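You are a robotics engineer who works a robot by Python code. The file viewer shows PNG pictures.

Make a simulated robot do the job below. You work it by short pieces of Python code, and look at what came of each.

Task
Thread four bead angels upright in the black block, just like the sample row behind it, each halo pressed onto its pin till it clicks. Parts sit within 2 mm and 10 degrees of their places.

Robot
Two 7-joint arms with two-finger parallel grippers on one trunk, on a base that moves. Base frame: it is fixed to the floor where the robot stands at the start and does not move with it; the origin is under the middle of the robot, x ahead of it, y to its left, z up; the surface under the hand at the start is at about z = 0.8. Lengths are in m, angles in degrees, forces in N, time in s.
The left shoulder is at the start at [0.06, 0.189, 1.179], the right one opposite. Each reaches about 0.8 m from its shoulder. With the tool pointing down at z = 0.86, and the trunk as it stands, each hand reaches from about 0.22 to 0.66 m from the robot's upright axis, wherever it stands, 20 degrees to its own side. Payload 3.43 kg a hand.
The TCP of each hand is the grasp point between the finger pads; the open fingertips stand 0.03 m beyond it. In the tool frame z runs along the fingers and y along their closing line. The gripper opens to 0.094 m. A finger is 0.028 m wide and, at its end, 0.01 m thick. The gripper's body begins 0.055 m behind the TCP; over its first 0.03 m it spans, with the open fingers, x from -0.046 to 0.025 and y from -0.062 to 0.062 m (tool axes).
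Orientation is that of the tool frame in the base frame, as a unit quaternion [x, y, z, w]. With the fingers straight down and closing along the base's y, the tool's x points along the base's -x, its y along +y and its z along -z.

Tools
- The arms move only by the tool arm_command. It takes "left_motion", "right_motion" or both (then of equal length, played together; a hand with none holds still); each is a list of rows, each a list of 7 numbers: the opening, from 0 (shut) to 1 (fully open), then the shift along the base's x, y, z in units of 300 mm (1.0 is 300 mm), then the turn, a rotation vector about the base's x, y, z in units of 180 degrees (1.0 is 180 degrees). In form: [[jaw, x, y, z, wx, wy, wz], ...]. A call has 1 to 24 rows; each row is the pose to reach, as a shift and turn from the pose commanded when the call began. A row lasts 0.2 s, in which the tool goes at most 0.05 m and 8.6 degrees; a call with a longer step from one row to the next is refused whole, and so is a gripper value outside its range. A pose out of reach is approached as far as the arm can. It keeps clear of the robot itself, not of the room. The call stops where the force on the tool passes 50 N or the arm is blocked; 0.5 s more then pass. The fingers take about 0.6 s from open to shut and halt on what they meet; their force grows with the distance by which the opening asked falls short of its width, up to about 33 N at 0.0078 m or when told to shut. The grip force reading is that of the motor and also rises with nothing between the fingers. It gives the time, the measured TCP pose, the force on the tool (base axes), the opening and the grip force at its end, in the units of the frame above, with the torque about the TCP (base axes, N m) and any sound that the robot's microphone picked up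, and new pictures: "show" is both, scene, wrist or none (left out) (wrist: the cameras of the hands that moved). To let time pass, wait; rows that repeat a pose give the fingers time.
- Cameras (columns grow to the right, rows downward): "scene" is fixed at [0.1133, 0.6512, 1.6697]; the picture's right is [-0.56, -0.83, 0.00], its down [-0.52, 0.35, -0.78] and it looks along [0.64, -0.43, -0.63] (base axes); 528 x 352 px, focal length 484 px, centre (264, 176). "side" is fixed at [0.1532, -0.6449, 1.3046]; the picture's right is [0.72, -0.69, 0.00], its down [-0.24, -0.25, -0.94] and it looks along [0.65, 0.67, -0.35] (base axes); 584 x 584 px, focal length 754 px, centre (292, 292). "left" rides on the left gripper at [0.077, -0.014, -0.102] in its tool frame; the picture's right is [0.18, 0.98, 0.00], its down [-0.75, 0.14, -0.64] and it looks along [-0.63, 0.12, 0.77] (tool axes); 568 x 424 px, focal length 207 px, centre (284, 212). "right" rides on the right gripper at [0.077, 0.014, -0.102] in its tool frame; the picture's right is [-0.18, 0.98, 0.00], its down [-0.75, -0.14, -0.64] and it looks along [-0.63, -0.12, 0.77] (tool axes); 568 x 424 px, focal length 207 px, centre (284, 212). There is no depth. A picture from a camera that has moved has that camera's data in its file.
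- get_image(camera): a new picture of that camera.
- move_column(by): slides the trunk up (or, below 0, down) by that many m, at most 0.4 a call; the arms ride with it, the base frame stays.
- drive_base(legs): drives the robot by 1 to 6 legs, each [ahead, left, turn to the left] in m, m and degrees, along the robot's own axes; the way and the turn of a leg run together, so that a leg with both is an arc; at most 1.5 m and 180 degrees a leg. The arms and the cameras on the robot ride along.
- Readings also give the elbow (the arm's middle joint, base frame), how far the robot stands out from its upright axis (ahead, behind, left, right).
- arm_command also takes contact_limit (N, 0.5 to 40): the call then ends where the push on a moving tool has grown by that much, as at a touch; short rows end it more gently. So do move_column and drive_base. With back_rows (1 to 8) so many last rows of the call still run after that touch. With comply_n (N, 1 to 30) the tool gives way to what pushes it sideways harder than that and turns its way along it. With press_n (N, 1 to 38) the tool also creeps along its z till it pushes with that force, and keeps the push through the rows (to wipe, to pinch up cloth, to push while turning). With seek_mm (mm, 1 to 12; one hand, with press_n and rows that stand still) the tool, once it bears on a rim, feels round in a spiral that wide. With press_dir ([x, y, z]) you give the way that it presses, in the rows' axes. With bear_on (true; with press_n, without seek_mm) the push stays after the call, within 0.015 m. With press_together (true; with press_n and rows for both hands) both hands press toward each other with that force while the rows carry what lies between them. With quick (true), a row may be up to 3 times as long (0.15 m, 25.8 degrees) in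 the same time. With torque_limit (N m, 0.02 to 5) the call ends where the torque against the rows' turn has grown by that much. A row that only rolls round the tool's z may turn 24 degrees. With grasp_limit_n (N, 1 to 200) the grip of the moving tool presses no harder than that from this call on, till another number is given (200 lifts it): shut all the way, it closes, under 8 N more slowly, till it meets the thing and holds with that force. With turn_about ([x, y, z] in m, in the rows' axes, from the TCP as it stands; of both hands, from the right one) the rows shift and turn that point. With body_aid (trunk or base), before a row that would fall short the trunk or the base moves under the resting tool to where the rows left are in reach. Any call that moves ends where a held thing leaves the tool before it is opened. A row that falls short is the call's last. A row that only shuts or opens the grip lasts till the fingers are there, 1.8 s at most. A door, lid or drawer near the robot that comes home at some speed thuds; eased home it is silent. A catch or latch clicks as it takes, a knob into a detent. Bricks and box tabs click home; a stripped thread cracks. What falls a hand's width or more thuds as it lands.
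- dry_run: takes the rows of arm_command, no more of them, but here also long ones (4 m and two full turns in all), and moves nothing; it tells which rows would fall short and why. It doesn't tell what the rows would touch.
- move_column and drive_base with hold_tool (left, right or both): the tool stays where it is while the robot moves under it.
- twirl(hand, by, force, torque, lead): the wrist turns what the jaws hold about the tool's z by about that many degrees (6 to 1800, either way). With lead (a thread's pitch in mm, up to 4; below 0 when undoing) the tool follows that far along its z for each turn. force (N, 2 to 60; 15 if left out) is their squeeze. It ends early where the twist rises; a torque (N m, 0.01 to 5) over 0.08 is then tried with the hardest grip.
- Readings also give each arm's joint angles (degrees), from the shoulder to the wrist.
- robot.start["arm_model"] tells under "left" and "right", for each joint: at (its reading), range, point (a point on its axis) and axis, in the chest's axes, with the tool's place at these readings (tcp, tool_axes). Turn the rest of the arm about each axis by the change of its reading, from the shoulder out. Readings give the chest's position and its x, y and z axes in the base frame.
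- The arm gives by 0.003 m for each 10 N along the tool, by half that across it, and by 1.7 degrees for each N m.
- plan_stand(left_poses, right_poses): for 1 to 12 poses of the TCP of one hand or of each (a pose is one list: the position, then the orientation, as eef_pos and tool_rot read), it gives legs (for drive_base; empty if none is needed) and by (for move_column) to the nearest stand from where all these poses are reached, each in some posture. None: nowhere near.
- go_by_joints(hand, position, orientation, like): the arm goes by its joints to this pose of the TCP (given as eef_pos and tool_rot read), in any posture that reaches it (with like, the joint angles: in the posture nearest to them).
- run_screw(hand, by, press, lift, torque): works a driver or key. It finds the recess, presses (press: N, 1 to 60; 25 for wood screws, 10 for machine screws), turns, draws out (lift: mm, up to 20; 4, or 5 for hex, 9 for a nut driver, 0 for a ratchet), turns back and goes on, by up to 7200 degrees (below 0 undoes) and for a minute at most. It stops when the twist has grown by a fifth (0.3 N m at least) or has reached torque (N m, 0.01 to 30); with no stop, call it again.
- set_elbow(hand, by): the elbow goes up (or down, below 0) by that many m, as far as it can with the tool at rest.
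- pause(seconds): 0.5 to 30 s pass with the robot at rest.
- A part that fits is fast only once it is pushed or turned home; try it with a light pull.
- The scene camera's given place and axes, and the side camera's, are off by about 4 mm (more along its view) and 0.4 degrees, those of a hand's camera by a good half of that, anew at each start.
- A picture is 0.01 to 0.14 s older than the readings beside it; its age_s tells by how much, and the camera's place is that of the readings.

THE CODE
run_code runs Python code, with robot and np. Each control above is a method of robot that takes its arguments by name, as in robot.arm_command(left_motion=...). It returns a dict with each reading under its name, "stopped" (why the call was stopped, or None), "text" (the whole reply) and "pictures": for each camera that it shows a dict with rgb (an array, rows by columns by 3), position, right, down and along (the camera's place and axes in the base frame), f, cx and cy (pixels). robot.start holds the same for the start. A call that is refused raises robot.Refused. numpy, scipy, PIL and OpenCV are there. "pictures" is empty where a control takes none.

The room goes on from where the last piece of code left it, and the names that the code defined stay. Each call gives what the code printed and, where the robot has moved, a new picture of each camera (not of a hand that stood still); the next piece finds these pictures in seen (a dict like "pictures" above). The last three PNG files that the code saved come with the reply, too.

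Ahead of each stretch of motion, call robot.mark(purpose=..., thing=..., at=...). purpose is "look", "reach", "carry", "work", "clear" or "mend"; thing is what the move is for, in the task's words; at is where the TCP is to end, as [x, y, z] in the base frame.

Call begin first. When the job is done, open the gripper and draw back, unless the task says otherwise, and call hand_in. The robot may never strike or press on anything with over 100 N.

Request:
begin()

```text
The code runs in /workdir/runs/start0.
clock: 0.0
left_eef_pos: [0.2908, 0.4638, 1.1008]
left_tool_rot: [0.0, 1.0, 0.0, -0.001]
left_contact_force: [0.9, -0.5, -0.3]
left_moment: [0.0, 0.01, 0.03]
left_finger_gap: 0.0943
left_finger_force: 0.2
left_joint angles: [50.2, 18.8, 0.7, 113.9, 0.0, 46.6, -50.2]
left_elbow: [0.1483, 0.2904, 1.4675]
right_eef_pos: [0.3876, -0.1475, 1.0555]
right_tool_rot: [0.001, 1.0, 0.0, -0.001]
right_contact_force: [0.4, 0.2, -0.1]
right_moment: [0.01, -0.01, 0.01]
right_finger_gap: 0.0938
right_finger_force: 0.0
right_joint angles: [-7.1, 11.1, 18.2, 114.1, 0.0, 36.7, 7.1]
right_elbow: [0.1979, -0.1722, 1.4539]
trunk travel left (down, up): [-0.751, 0.239]
robot x, y, heading: [0.0024, -0.0014, 0.2]
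stands out: [0.433, 0.23, 0.526, 0.261]
chest position: [0.0013, 0.0018, 1.1792]
chest axes: [[1.0, 0.0, -0.001], [0.0, 1.0, -0.0008], [0.001, 0.0008, 1.0]]
at 0 s; pictures: scene, right, left, side
```

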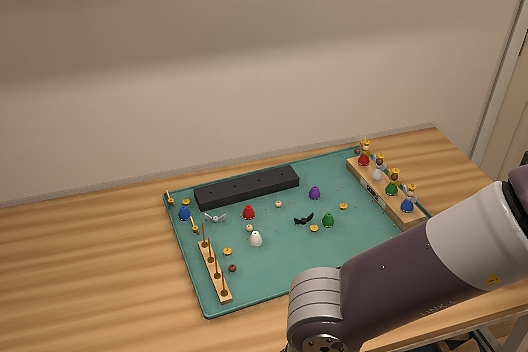

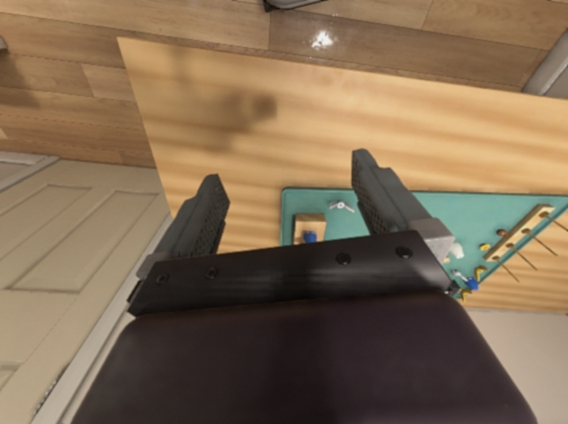

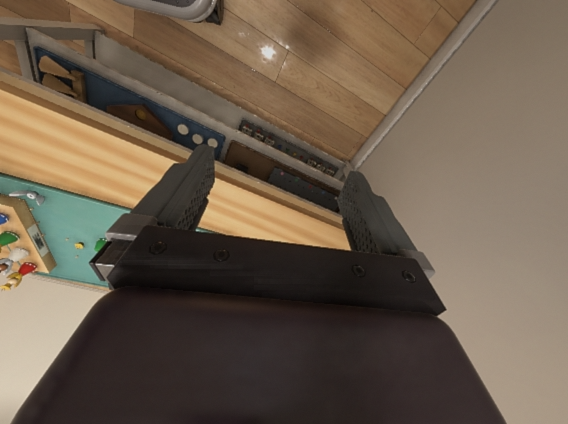

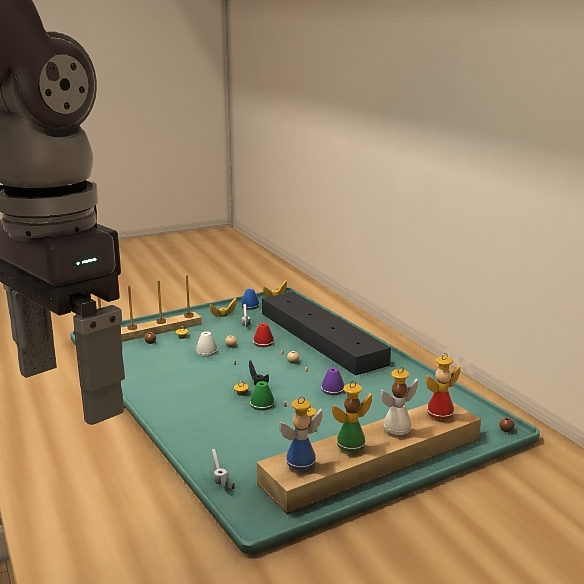

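```python
from PIL import Image
import os
print(os.getcwd())
print(robot.start.keys())
P=robot.start['pictures']
for k,v in P.items():
    print(k,{a:(b if a!='rgb' else b.shape) for a,b in v.items()})
def crop(p,box,s,name):
    im=Image.fromarray(p['rgb']).crop(box); im=im.resize((im.width*s,im.height*s),Image.LANCZOS); im.save(name)
crop(P['scene'],(150,120,450,330),5,'a.png')
crop(P['side'],(60,250,330,450),5,'b.png')
crop(P['side'],(190,330,560,570),4,'c.png')
print(robot.start['arm_model'])
```

```text
/workdir/runs/start0
dict_keys(['stopped', 'text', 'clock', 'left_eef_pos', 'left_tool_rot', 'left_contact_force', 'left_moment', 'left_finger_gap', 'left_finger_force', 'left_joint angles', 'left_elbow', 'right_eef_pos', 'right_tool_rot', 'right_contact_force', 'right_moment', 'right_finger_gap', 'right_finger_force', 'right_joint angles', 'right_elbow', 'trunk travel left (down, up)', 'robot x, y, heading', 'stands out', 'chest position', 'chest axes', 'pictures', 'arm_model'])
scene {'position': array([0.1133, 0.6512, 1.6697]), 'right': array([-0.5588, -0.8293,  0.    ]), 'down': array([-0.5234,  0.3527, -0.7757]), 'along': array([ 0.6433, -0.4334, -0.6311]), 'f': 483.6, 'cx': 264.0, 'cy': 176.0, 'age_s': 0.088, 'rgb': (352, 528, 3)}
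right {'position': array([ 0.3097, -0.1313,  1.1571]), 'right': array([ 0.1835,  0.983 , -0.    ]), 'down': array([ 0.7554, -0.141 ,  0.6399]), 'along': array([ 0.629 , -0.1174, -0.7685]), 'f': 206.6, 'cx': 284.0, 'cy': 212.0, 'age_s': 0.079, 'rgb': (424, 568, 3)}
left {'position': array([0.2153, 0.4494, 1.2027]), 'right': array([-1.837e-01,  9.830e-01, -1.000e-04]), 'down': array([0.7553, 0.1412, 0.6399]), 'along': array([ 0.629 ,  0.1175, -0.7685]), 'f': 206.6, 'cx': 284.0, 'cy': 212.0, 'age_s': 0.079, 'rgb': (424, 568, 3)}
side {'position': array([ 0.1532, -0.6449,  1.3046]), 'right': array([ 0.7191, -0.6949,  0.    ]), 'down': array([-0.2413, -0.2497, -0.9378]), 'along': array([ 0.6517,  0.6744, -0.3472]), 'f': 754.1, 'cx': 292.0, 'cy': 292.0, 'age_s': 0.086, 'rgb': (584, 584, 3)}
{'left': {'at': [50.16, 18.82, 0.73, 113.88, -0.01, 46.56, -50.16], 'range': [[-129.0, 129.0], [-18.0, 155.0], [-26.0, 95.0], [2.0, 147.0], [-164.0, 164.0], [-115.0, 55.0], [-172.0, 172.0]], 'point': [[0.0589, 0.1879, -0.0994], [0.0588, 0.1878, 0.0006], [0.0915, 0.227, 0.151], [0.1463, 0.2928, 0.2891], [0.2019, 0.3594, 0.2549], [0.2876, 0.4621, 0.1286], [0.2876, 0.4621, 0.0586]], 'axis': [[-0.001, -0.0008, 1.0], [-0.7678, 0.6407, -0.0002], [-0.7678, 0.6407, -0.0002], [-0.7678, 0.6407, -0.0002], [-0.466, -0.5582, 0.6864], [-0.7678, 0.6407, -0.0002], [-0.0011, -0.001, 1.0]], 'slides': [False, False, False, False, False, False, False], 'tcp': [0.2878, 0.4623, -0.0764], 'tool_axes': [[-1.0, 0.0, -0.0011], [0.0, 1.0, 0.001], [0.0011, 0.001, -1.0]]}, 'right': {'at': [-7.11, 11.06, 18.17, 114.1, 0.0, 36.68, 7.11], 'range': [[-129.0, 129.0], [-18.0, 155.0], [-26.0, 95.0], [2.0, 147.0], [-164.0, 164.0], [-115.0, 55.0], [-172.0, 172.0]], 'point': [[0.0589, -0.1897, -0.0997], [0.0588, -0.1898, 0.0003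], [0.0889, -0.1862, 0.1561], [0.1957, -0.173, 0.2779], [0.2746, -0.1631, 0.2293], [0.3838, -0.1493, 0.0819], [0.3839, -0.1493, 0.0119]], 'axis': [[0.001, 0.0008, -1.0], [-0.1238, 0.9923, 0.0007], [-0.1238, 0.9923, 0.0007], [-0.1238, 0.9923, 0.0007], [0.5935, 0.0746, -0.8014], [-0.1238, 0.9923, 0.0007], [0.0009, 0.0008, -1.0]], 'slides': [False, False, False, False, False, False, False], 'tcp': [0.384, -0.1492, -0.1231], 'tool_axes': [[-1.0, 0.0, -0.0009], [0.0, 1.0, 0.0008], [0.0009, 0.0008, -1.0]]}}
at 0 s; pictures: a.png, b.png, c.png
```

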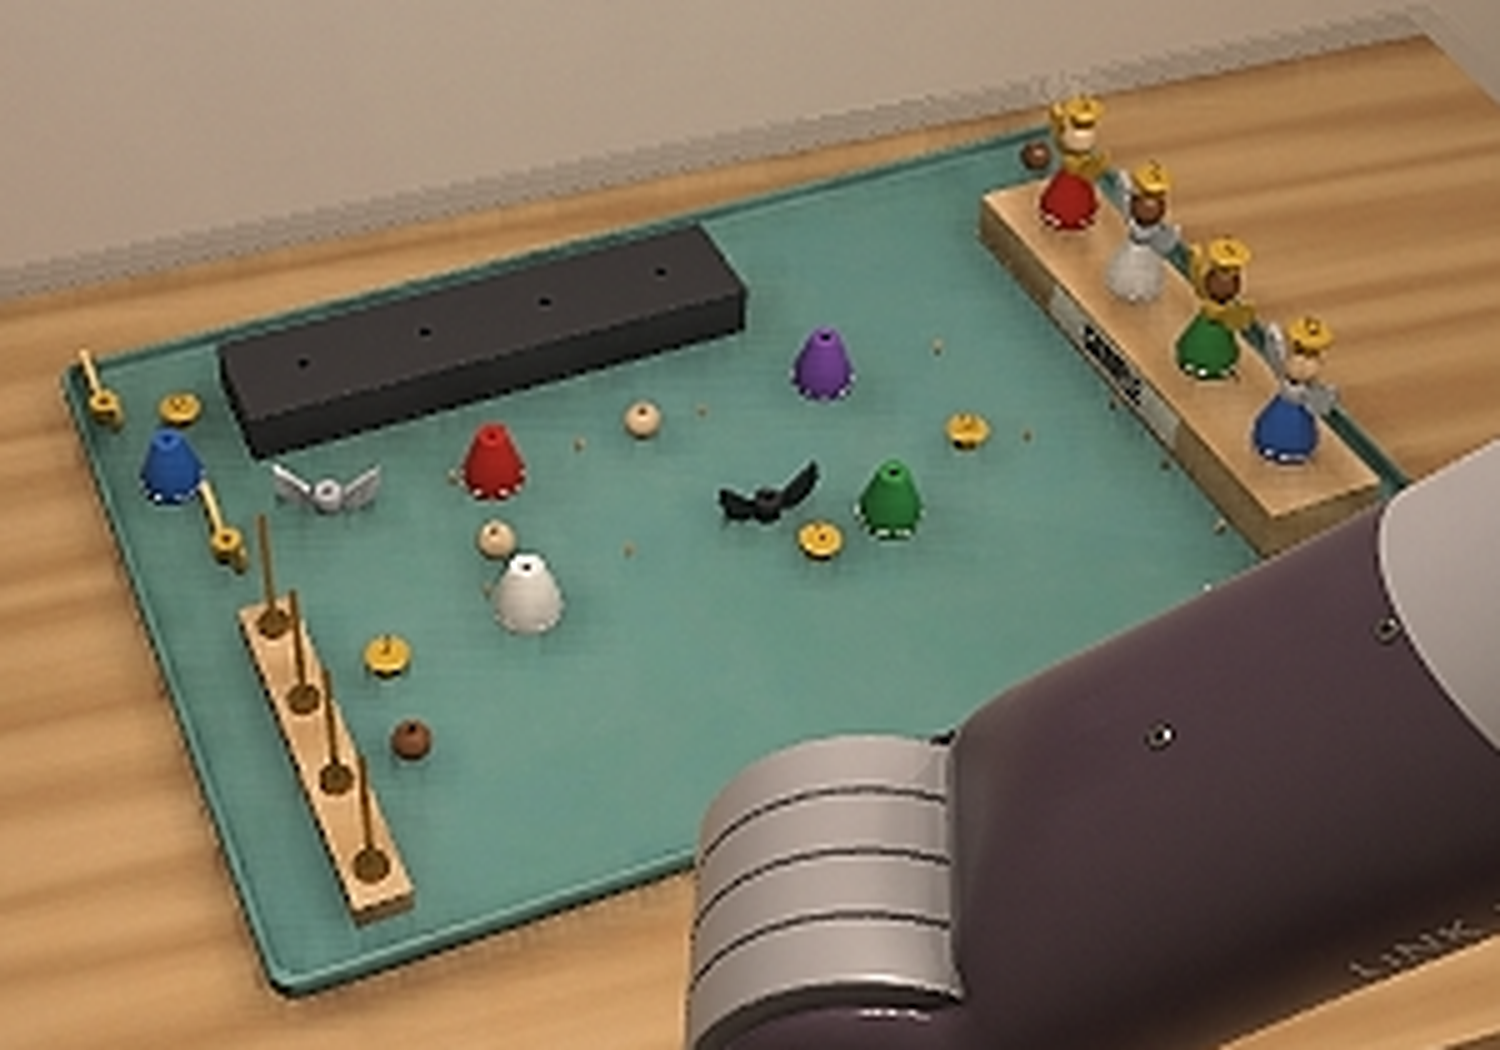

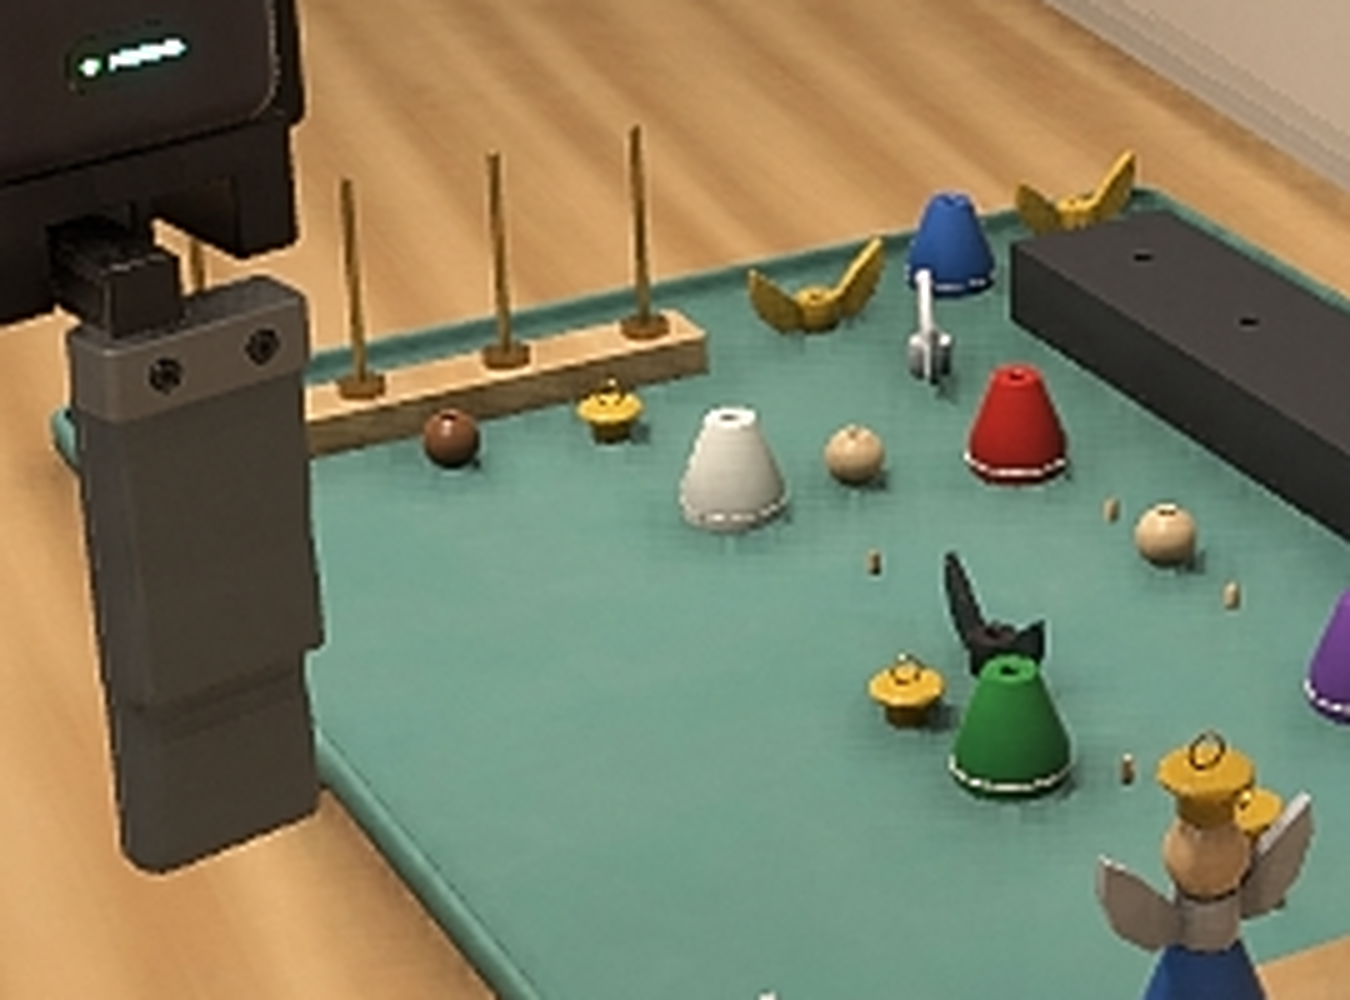

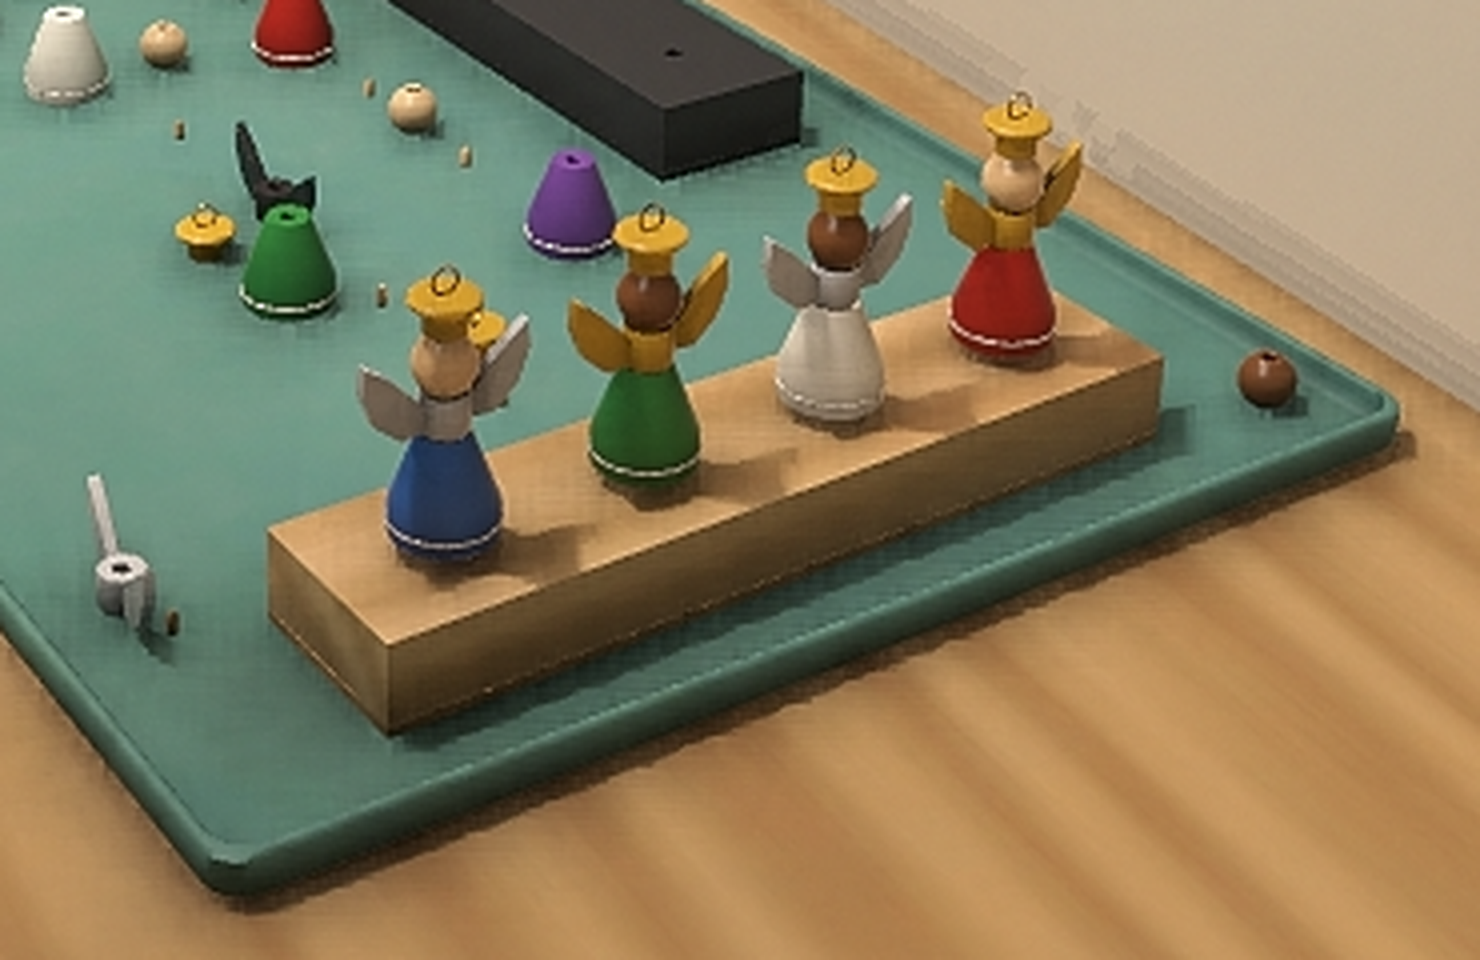

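```python
import time
from scipy.spatial.transform import Rotation as R
def ray(c,u,v):
    d=c['along']+c['right']*(u-c['cx'])/c['f']+c['down']*(v-c['cy'])/c['f']
    return d/np.linalg.norm(d)
def proj(c,p):
    q=np.asarray(p,float)-c['position']
    z=q@c['along']
    return np.stack([c['cx']+c['f']*(q@c['right'])/z, c['cy']+c['f']*(q@c['down'])/z],-1)
def onz(c,u,v,z):
    d=ray(c,u,v); t=(z-c['position'][2])/d[2]; return c['position']+t*d
def tri(obs):
    A=np.zeros((3,3));b=np.zeros(3)
    for c,u,v in obs:
        d=ray(c,u,v);M=np.eye(3)-np.outer(d,d);A+=M;b+=M@c['position']
    p=np.linalg.solve(A,b)
    return p,[np.round(proj(c,p)-[u,v],2) for c,u,v in obs]
t=time.time()
g=robot.get_image(camera='side'); print(type(g),g.keys(),time.time()-t)
print(g['text'] if 'text' in g else '')
sc=P['scene'];sd=P['side']
A=lambda x,y:(sc,150+x/5,120+y/5)
B=lambda x,y:(sd,60+x/5,250+y/5)
C=lambda x,y:(sd,190+x/4,330+y/4)
pts={'hole1':(A(303,363),B(1143,257)),'hole2':(A(425,331),B(1248,322)),'hole4':(A(661,272),C(673,52)),
'pin1top':(A(262,516),B(636,127)),'pin2top':(A(293,592),B(493,153)),'pin1fl':(A(273,622),B(644,325)),'pin2fl':(A(303,697),B(506,353)),'pin3fl':(A(336,777),B(361,384)),
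'white':(A(527,566),B(732,416)),'red':(A(492,432),B(1017,374)),'green':(A(893,469),B(1011,668)),'blue':(A(168,439),B(951,200)),'purple':(A(825,337),C(572,159)),
'headL1':(A(496,539),B(855,455)),'headL2':(A(642,419),B(1166,535)),'headD1':(A(411,740),B(451,438)),'headD2':(A(1037,156),C(1267,379)),
'halo1':(A(388,655),B(610,406)),'halo2':(A(820,539),B(906,685)),'wingG1':(A(226,541),B(816,294)),'wingS1':(A(328,490),B(929,345)),
'sBlueHalo':(A(1310,333),C(445,293)),'sRedHalo':(A(1080,110),C(1018,118)),'sampleCorner':(A(1272,514),C(269,528)),'blockcorner':(A(745,289),C(665,108)),
}
for k,o in pts.items():
    p,e=tri(o);print(k,np.round(p,4),e)
```

```text
<class 'dict'> dict_keys(['stopped', 'text', 'taken', 'pictures']) 1.2548794746398926
taken
hole1 [0.989  0.2313 0.8361] [array([-0.27, -1.3 ]), array([-1.18,  1.59])]
hole2 [0.9742 0.1651 0.8361] [array([-0.21, -0.98]), array([-0.94,  1.25])]
hole4 [0.9437 0.032  0.8369] [array([-0.2 , -0.96]), array([-1.04,  1.4 ])]
pin1top [0.8473 0.3271 0.8933] [array([-0.41, -1.7 ]), array([-1.49,  1.84])]
pin2top [0.798  0.3383 0.8933] [array([-0.47, -1.84]), array([-1.64,  1.92])]
pin1fl [0.8472 0.3277 0.8228] [array([-0.39, -1.45]), array([-1.35,  1.57])]
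pin2fl [0.7984 0.3387 0.8231] [array([-0.45, -1.6 ]), array([-1.51,  1.67])]
pin3fl [0.7492 0.3494 0.8234] [array([-0.49, -1.6 ]), array([-1.55,  1.62])]
white [0.798  0.2158 0.8387] [array([-0.44, -1.58]), array([-1.62,  1.89])]
red [0.8848 0.1798 0.8391] [array([-0.27, -1.08]), array([-1.07,  1.36])]
green [0.7487 0.0302 0.84  ] [array([-0.24, -0.75]), array([-0.92,  1.08])]
blue [0.9754 0.3169 0.8374] [array([-0.34, -1.59]), array([-1.37,  1.79])]
purple [ 0.8478 -0.006   0.8391] [array([-0.2, -0.8]), array([-0.94,  1.21])]
headL1 [0.8396 0.207  0.8161] [array([-0.34, -1.23]), array([-1.26,  1.5 ])]
headL2 [0.8701 0.0966 0.8162] [array([-0.24, -0.93]), array([-1.01,  1.27])]
headD1 [0.7549 0.3076 0.8155] [array([-0.52, -1.68]), array([-1.69,  1.79])]
headD2 [ 0.9267 -0.2331  0.8162] [array([-0.1 , -0.48]), array([-0.66,  0.88])]
halo1 [0.8046 0.2903 0.8167] [array([-0.5 , -1.77]), array([-1.74,  1.96])]
halo2 [0.7486 0.075  0.8174] [array([-0.35, -1.11]), array([-1.34,  1.54])]
wingG1 [0.9136 0.3185 0.8176] [array([-0.42, -1.77]), array([-1.6 ,  1.97])]
wingS1 [0.9157 0.2592 0.8166] [array([-0.28, -1.12]), array([-1.05,  1.31])]
sBlueHalo [ 0.6519 -0.1415  0.9151] [array([-0.22, -0.68]), array([-1.  ,  1.21])]
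sRedHalo [ 0.8537 -0.1817  0.913 ] [array([-0.12, -0.71]), array([-0.91,  1.27])]
sampleCorner [ 0.6218 -0.1033  0.8385] [array([-0.26, -0.62]), array([-0.96,  1.06])]
blockcorner [0.9062 0.0026 0.8364] [array([-0.19, -0.83]), array([-0.93,  1.23])]
at 0 s; pictures: none, as the robot has not moved
```

```python
r=P['right'];l=P['left']
for u,v in [(118,37),(300,62),(567,100),(160,190)]:
    print('r',np.round(onz(r,u,v,0.8),3))
for u,v in [(0,92),(150,152),(340,230)]:
    print('l',np.round(onz(l,u,v,0.8),3))
for u,v in [(283,188),(567,197)]:
    print('r tray',np.round(onz(r,u,v,0.812),3))
for u,v in [(207,317),(164,194),(360,146),(435,127),(0,217),(400,351),(527,290)]:
    print('sc',np.round(onz(sc,u,v,0.805),3))
for u,v in [(247,550),(540,435)]:
    print('sd',np.round(onz(sd,u,v,0.805),3))
crop(r,(250,150,568,330),4,'a.png')
crop(l,(0,0,400,300),3,'b.png')
def down(yaw):
    return (R.from_euler('z',yaw,degrees=True)*R.from_quat([0,1,0,0])).as_quat().tolist()
print(robot.plan_stand(left_poses=[[0.989,0.231,0.87]+down(-13),[0.944,0.032,0.87]+down(-13),[0.989,0.231,0.97]+down(-13),[0.7,0.36,0.87]+down(-13),[1.03,0.34,0.84]+down(-13)],
 right_poses=[[0.989,0.231,0.87]+down(-13),[0.944,0.032,0.87]+down(-13),[0.989,0.231,0.97]+down(-13),[0.93,-0.233,0.84]+down(-13),[0.57,-0.1,0.84]+down(-13)]))
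```

```text
r [ 0.267 -0.346  0.8  ]
r [ 0.337 -0.114  0.8  ]
r [0.46  0.287 0.8  ]
r [ 0.497 -0.427  0.8  ]
l [ 0.372 -0.015  0.8  ]
l [0.438 0.213 0.8  ]
l [0.58  0.673 0.8  ]
r tray [ 0.531 -0.175  0.812]
r tray [0.659 0.394 0.812]
sc [0.675 0.416 0.805]
sc [1.082 0.325 0.805]
sc [ 0.951 -0.268  0.805]
sc [ 0.894 -0.542  0.805]
sc [1.235 0.712 0.805]
sc [0.395 0.14  0.805]
sc [ 0.343 -0.2    0.805]
sd [ 0.547 -0.173  0.805]
sd [ 0.955 -0.266  0.805]
{'stopped': None, 'text': 'legs: None\nby: None', 'legs': None, 'by': None, 'pictures': {}}
at 0 s; pictures: scene, side, a.png, b.png
```

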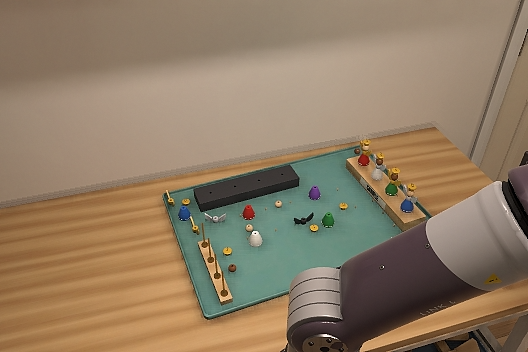

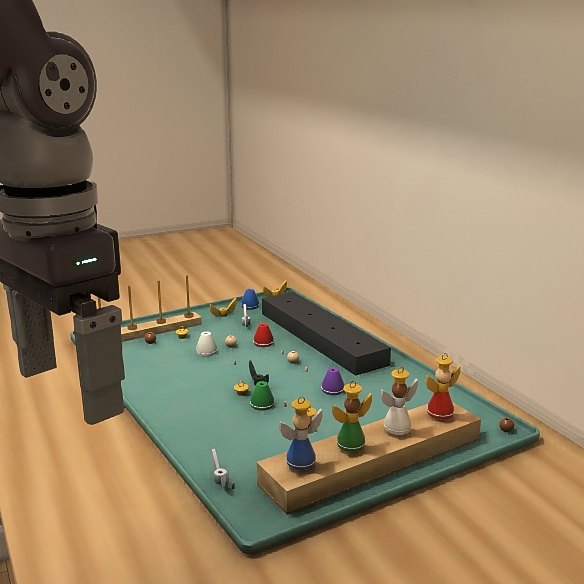

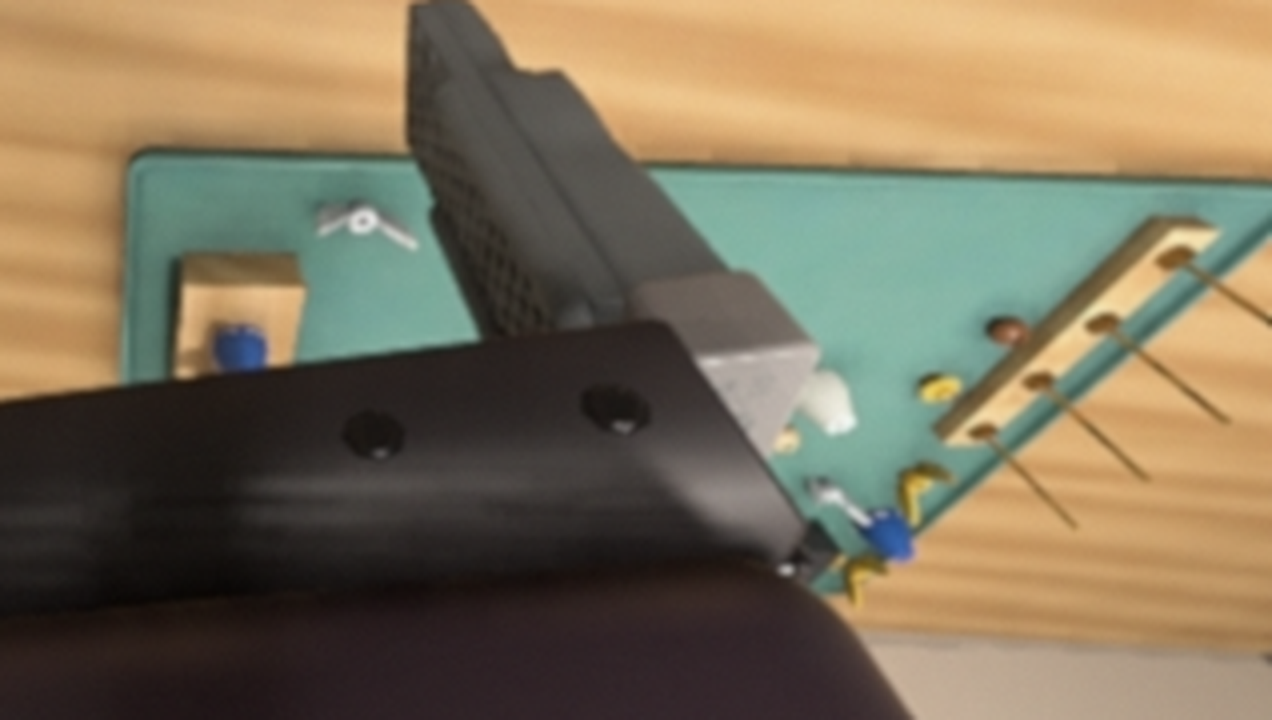

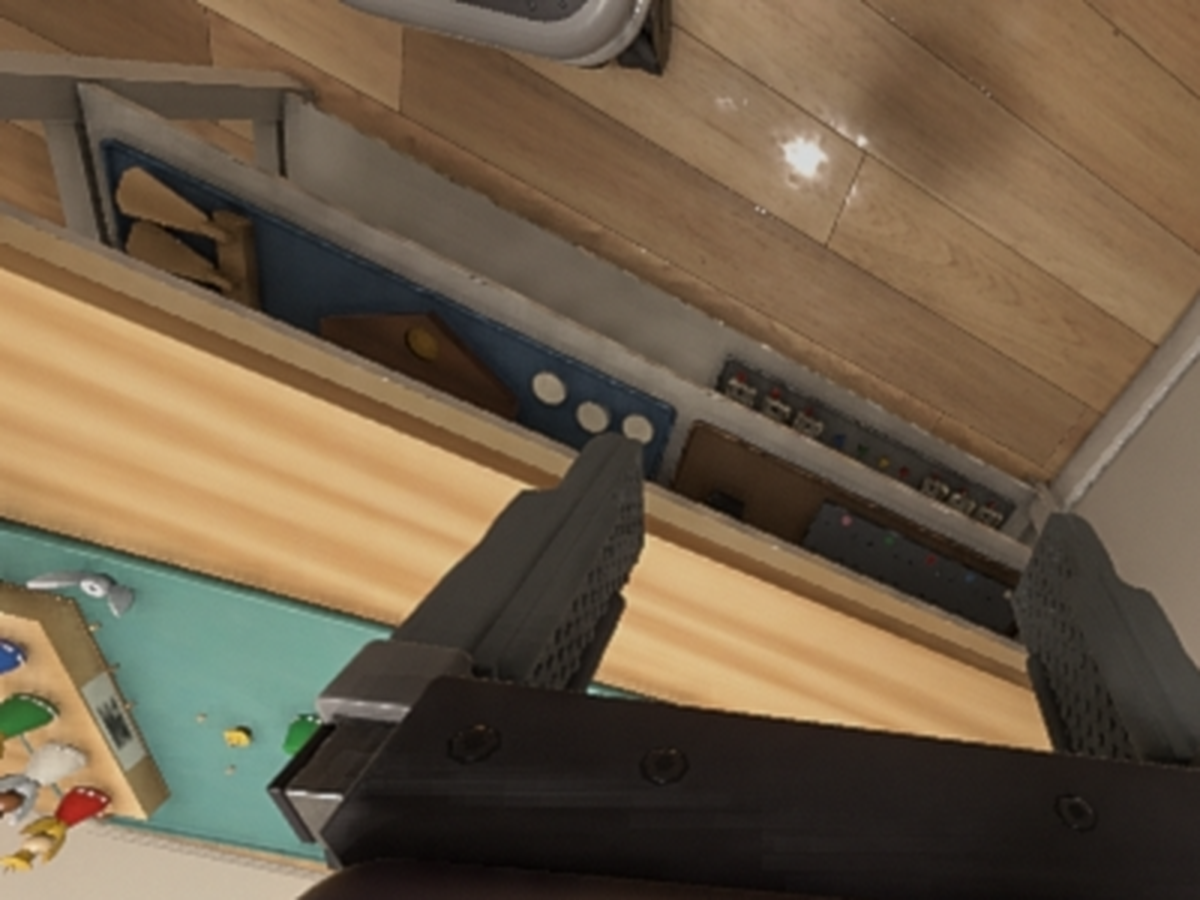

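```python
def quat(yaw,tilt=0,roll=0):
    # fingers down, then lean the fingertips forward (away) by tilt, heading yaw
    return (R.from_euler('z',yaw,degrees=True)*R.from_euler('y',-tilt,degrees=True)*R.from_quat([0,1,0,0])*R.from_euler('z',roll,degrees=True)).as_quat().tolist()
for hand in ['left_poses','right_poses']:
  for tilt in [0,20,45,60]:
    for p in [[0.989,0.231,0.95],[0.944,0.032,0.95],[0.8,0.2,0.85]]:
        o=robot.plan_stand(**{hand:[p+quat(-13,tilt)]})
        print(hand,tilt,p,o['legs'],o['by'])
n=np.array([0.956,-0.294]);s=np.array([0.294,0.956])
for nm,(u,v) in {'legfoot':(300/3,95/3),'shelfcorner':(1040/3,490/3),'base':(660/3,72/3),'base2':(590/3,66/3),'base3':(350/3,5/3),'shelf2':(80/3,85/3),'shelf2b':(700/3,385/3)}.items():
    print(nm,[(z,np.round(onz(l,u,v,z)[:2],3).tolist(),round(onz(l,u,v,z)[:2]@n,3)) for z in (0,0.15,0.3,0.5)])
print([(z,np.round(onz(r,268,10,z)[:2],3).tolist()) for z in (0,0.15,0.3)])
```

```text
left_poses 0 [0.989, 0.231, 0.95] None None
left_poses 0 [0.944, 0.032, 0.95] None None
left_poses 0 [0.8, 0.2, 0.85] [[0.15, 0.225, 0.0], [0.0, 0.0, -60.0]] 0.0
left_poses 20 [0.989, 0.231, 0.95] [[0.225, 0.3, 0.0], [0.0, 0.0, -90.0]] 0.0
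left_poses 20 [0.944, 0.032, 0.95] [[0.225, 0.3, 0.0], [0.0, 0.0, -90.0]] 0.0
left_poses 20 [0.8, 0.2, 0.85] [[0.15, 0.075, 0.0], [0.0, 0.0, -15.0]] -0.1
left_poses 45 [0.989, 0.231, 0.95] [[0.225, 0.3, 0.0], [0.0, 0.0, -90.0]] 0.0
left_poses 45 [0.944, 0.032, 0.95] [[0.15, 0.075, 0.0], [0.0, 0.0, -90.0]] 0.0
left_poses 45 [0.8, 0.2, 0.85] [[0.15, 0.0, 0.0], [0.0, 0.0, -15.0]] 0.0
left_poses 60 [0.989, 0.231, 0.95] [[0.225, 0.225, 0.0], [0.0, 0.0, -15.0]] -0.1
left_poses 60 [0.944, 0.032, 0.95] [[0.15, 0.225, 0.0], [0.0, 0.0, -60.0]] -0.1
left_poses 60 [0.8, 0.2, 0.85] [[0.075, 0.0, 0.0], [0.0, 0.0, -15.0]] -0.1
right_poses 0 [0.989, 0.231, 0.95] None None
right_poses 0 [0.944, 0.032, 0.95] None None
right_poses 0 [0.8, 0.2, 0.85] [[0.225, 0.45, 0.0], [0.0, 0.0, 15.0]] -0.1
right_poses 20 [0.989, 0.231, 0.95] [[0.225, 0.3, 0.0], [0.0, 0.0, 60.0]] 0.0
right_poses 20 [0.944, 0.032, 0.95] [[0.225, 0.3, 0.0], [0.0, 0.0, 60.0]] 0.0
right_poses 20 [0.8, 0.2, 0.85] [[0.225, 0.375, 0.0]] 0.0
right_poses 45 [0.989, 0.231, 0.95] [[0.225, 0.3, 0.0], [0.0, 0.0, 60.0]] 0.0
right_poses 45 [0.944, 0.032, 0.95] [[0.15, 0.075, 0.0], [0.0, 0.0, 60.0]] 0.0
right_poses 45 [0.8, 0.2, 0.85] [[0.15, 0.225, 0.0], [0.0, 0.0, 15.0]] 0.0
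right_poses 60 [0.989, 0.231, 0.95] [[0.225, 0.45, 0.0], [0.0, 0.0, 30.0]] 0.0
right_poses 60 [0.944, 0.032, 0.95] [[0.15, 0.225, 0.0], [0.0, 0.0, 30.0]] -0.1
right_poses 60 [0.8, 0.2, 0.85] [[0.15, 0.225, 0.0]] -0.2
legfoot [(0, [0.336, -0.349], np.float64(0.424)), (0.15, [0.321, -0.25], np.float64(0.38)), (0.3, [0.306, -0.15], np.float64(0.337)), (0.5, [0.286, -0.017], np.float64(0.278))]
shelfcorner [(0, [0.733, 0.95], np.float64(0.421)), (0.15, [0.668, 0.887], np.float64(0.378)), (0.3, [0.604, 0.825], np.float64(0.334)), (0.5, [0.518, 0.742], np.float64(0.277))]
base [(0, [0.214, 0.168], np.float64(0.155)), (0.15, [0.214, 0.204], np.float64(0.145)), (0.3, [0.214, 0.239], np.float64(0.135)), (0.5, [0.215, 0.285], np.float64(0.121))]
base2 [(0, [0.226, 0.07], np.float64(0.195)), (0.15, [0.225, 0.117], np.float64(0.18)), (0.3, [0.223, 0.165], np.float64(0.165)), (0.5, [0.222, 0.228], np.float64(0.145))]
base3 [(0, [0.223, -0.247], np.float64(0.286)), (0.15, [0.222, -0.16], np.float64(0.259)), (0.3, [0.221, -0.073], np.float64(0.233)), (0.5, [0.22, 0.042], np.float64(0.198))]
shelf2 [(0, [0.383, -0.659], np.float64(0.56)), (0.15, [0.362, -0.521], np.float64(0.499)), (0.3, [0.341, -0.383], np.float64(0.439)), (0.5, [0.313, -0.198], np.float64(0.358))]
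shelf2b [(0, [0.646, 0.238], np.float64(0.548)), (0.15, [0.592, 0.264], np.float64(0.489)), (0.3, [0.539, 0.291], np.float64(0.43)), (0.5, [0.467, 0.326], np.float64(0.351))]
[(0, [0.207, -0.178]), (0.15, [0.22, -0.172]), (0.3, [0.234, -0.166])]
at 0 s; pictures: scene, side
```

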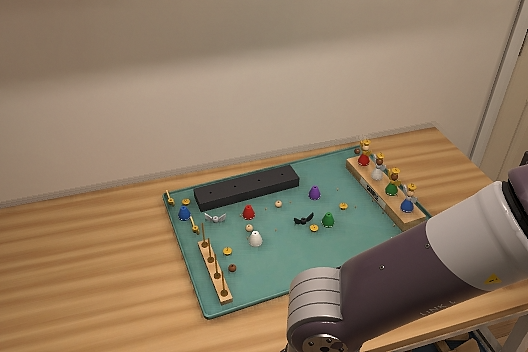

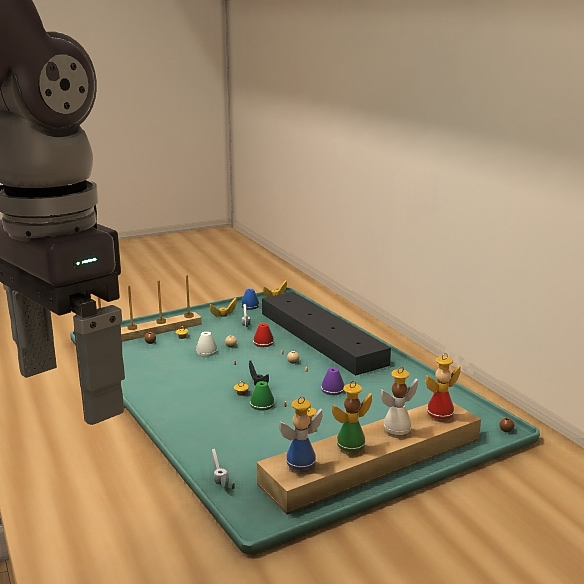

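```python
AM=robot.start['arm_model']
def fk_chest(hand,q,all=False):
    m=AM[hand]; Rm=np.eye(3); t=np.zeros(3); pts=[];axs=[]
    for i in range(7):
        a=np.array(m['axis'][i]);a=a/np.linalg.norm(a);p=np.array(m['point'][i])
        pts.append(Rm@p+t);axs.append(Rm@a)
        Ri=R.from_rotvec(a*np.radians(q[i]-m['at'][i])).as_matrix()
        t=t+Rm@(p-Ri@p);Rm=Rm@Ri
    T=np.array(m['tool_axes']).T
    pos=Rm@np.array(m['tcp'])+t; Rt=Rm@T
    if all: return pos,Rt,np.array(pts),np.array(axs)
    return pos,Rt
for h in ['left','right']:
    p,Rt,pts_,ax=fk_chest(h,[0]*7,True);print(h,np.round(p,3));print(np.round(pts_,3));print(np.round(ax,2));print(np.round(Rt,2))
# sample geometry: heights along the blue and green angel axes from side camera
def hgt(c,u,v,xy):
    d=ray(c,u,v);o=c['position'];t=((np.array(xy)-o[:2])@d[:2])/(d[:2]@d[:2]);p=o+t*d
    return p
crop(sd,(270,380,385,485),12,'a.png')
crop(sd,(0,180,140,430),5,'b.png')
crop(sd,(195,270,310,365),12,'c.png')
```

```text
left [0.058 0.187 0.794]
[[ 0.059  0.188 -0.099]
 [ 0.059  0.188  0.001]
 [ 0.059  0.188  0.159]
 [ 0.093  0.188  0.318]
 [ 0.058  0.187  0.405]
 [ 0.058  0.187  0.589]
 [ 0.058  0.187  0.659]]
[[-0. -0.  1.]
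 [ 0.  1.  0.]
 [ 0.  1.  0.]
 [ 0.  1.  0.]
 [ 0.  0. -1.]
 [ 0.  1.  0.]
 [ 0.  0. -1.]]
[[ 1.  0. -0.]
 [-0.  1. -0.]
 [ 0.  0.  1.]]
right [ 0.058 -0.191  0.793]
[[ 0.059 -0.19  -0.1  ]
 [ 0.059 -0.19   0.   ]
 [ 0.059 -0.19   0.159]
 [ 0.093 -0.19   0.318]
 [ 0.058 -0.19   0.404]
 [ 0.058 -0.19   0.588]
 [ 0.058 -0.19   0.658]]
[[ 0.  0. -1.]
 [-0.  1.  0.]
 [-0.  1.  0.]
 [-0.  1.  0.]
 [-0. -0.  1.]
 [-0.  1.  0.]
 [-0. -0.  1.]]
[[ 1. -0. -0.]
 [ 0.  1. -0.]
 [ 0.  0.  1.]]
at 0 s; pictures: a.png, b.png, c.png
```

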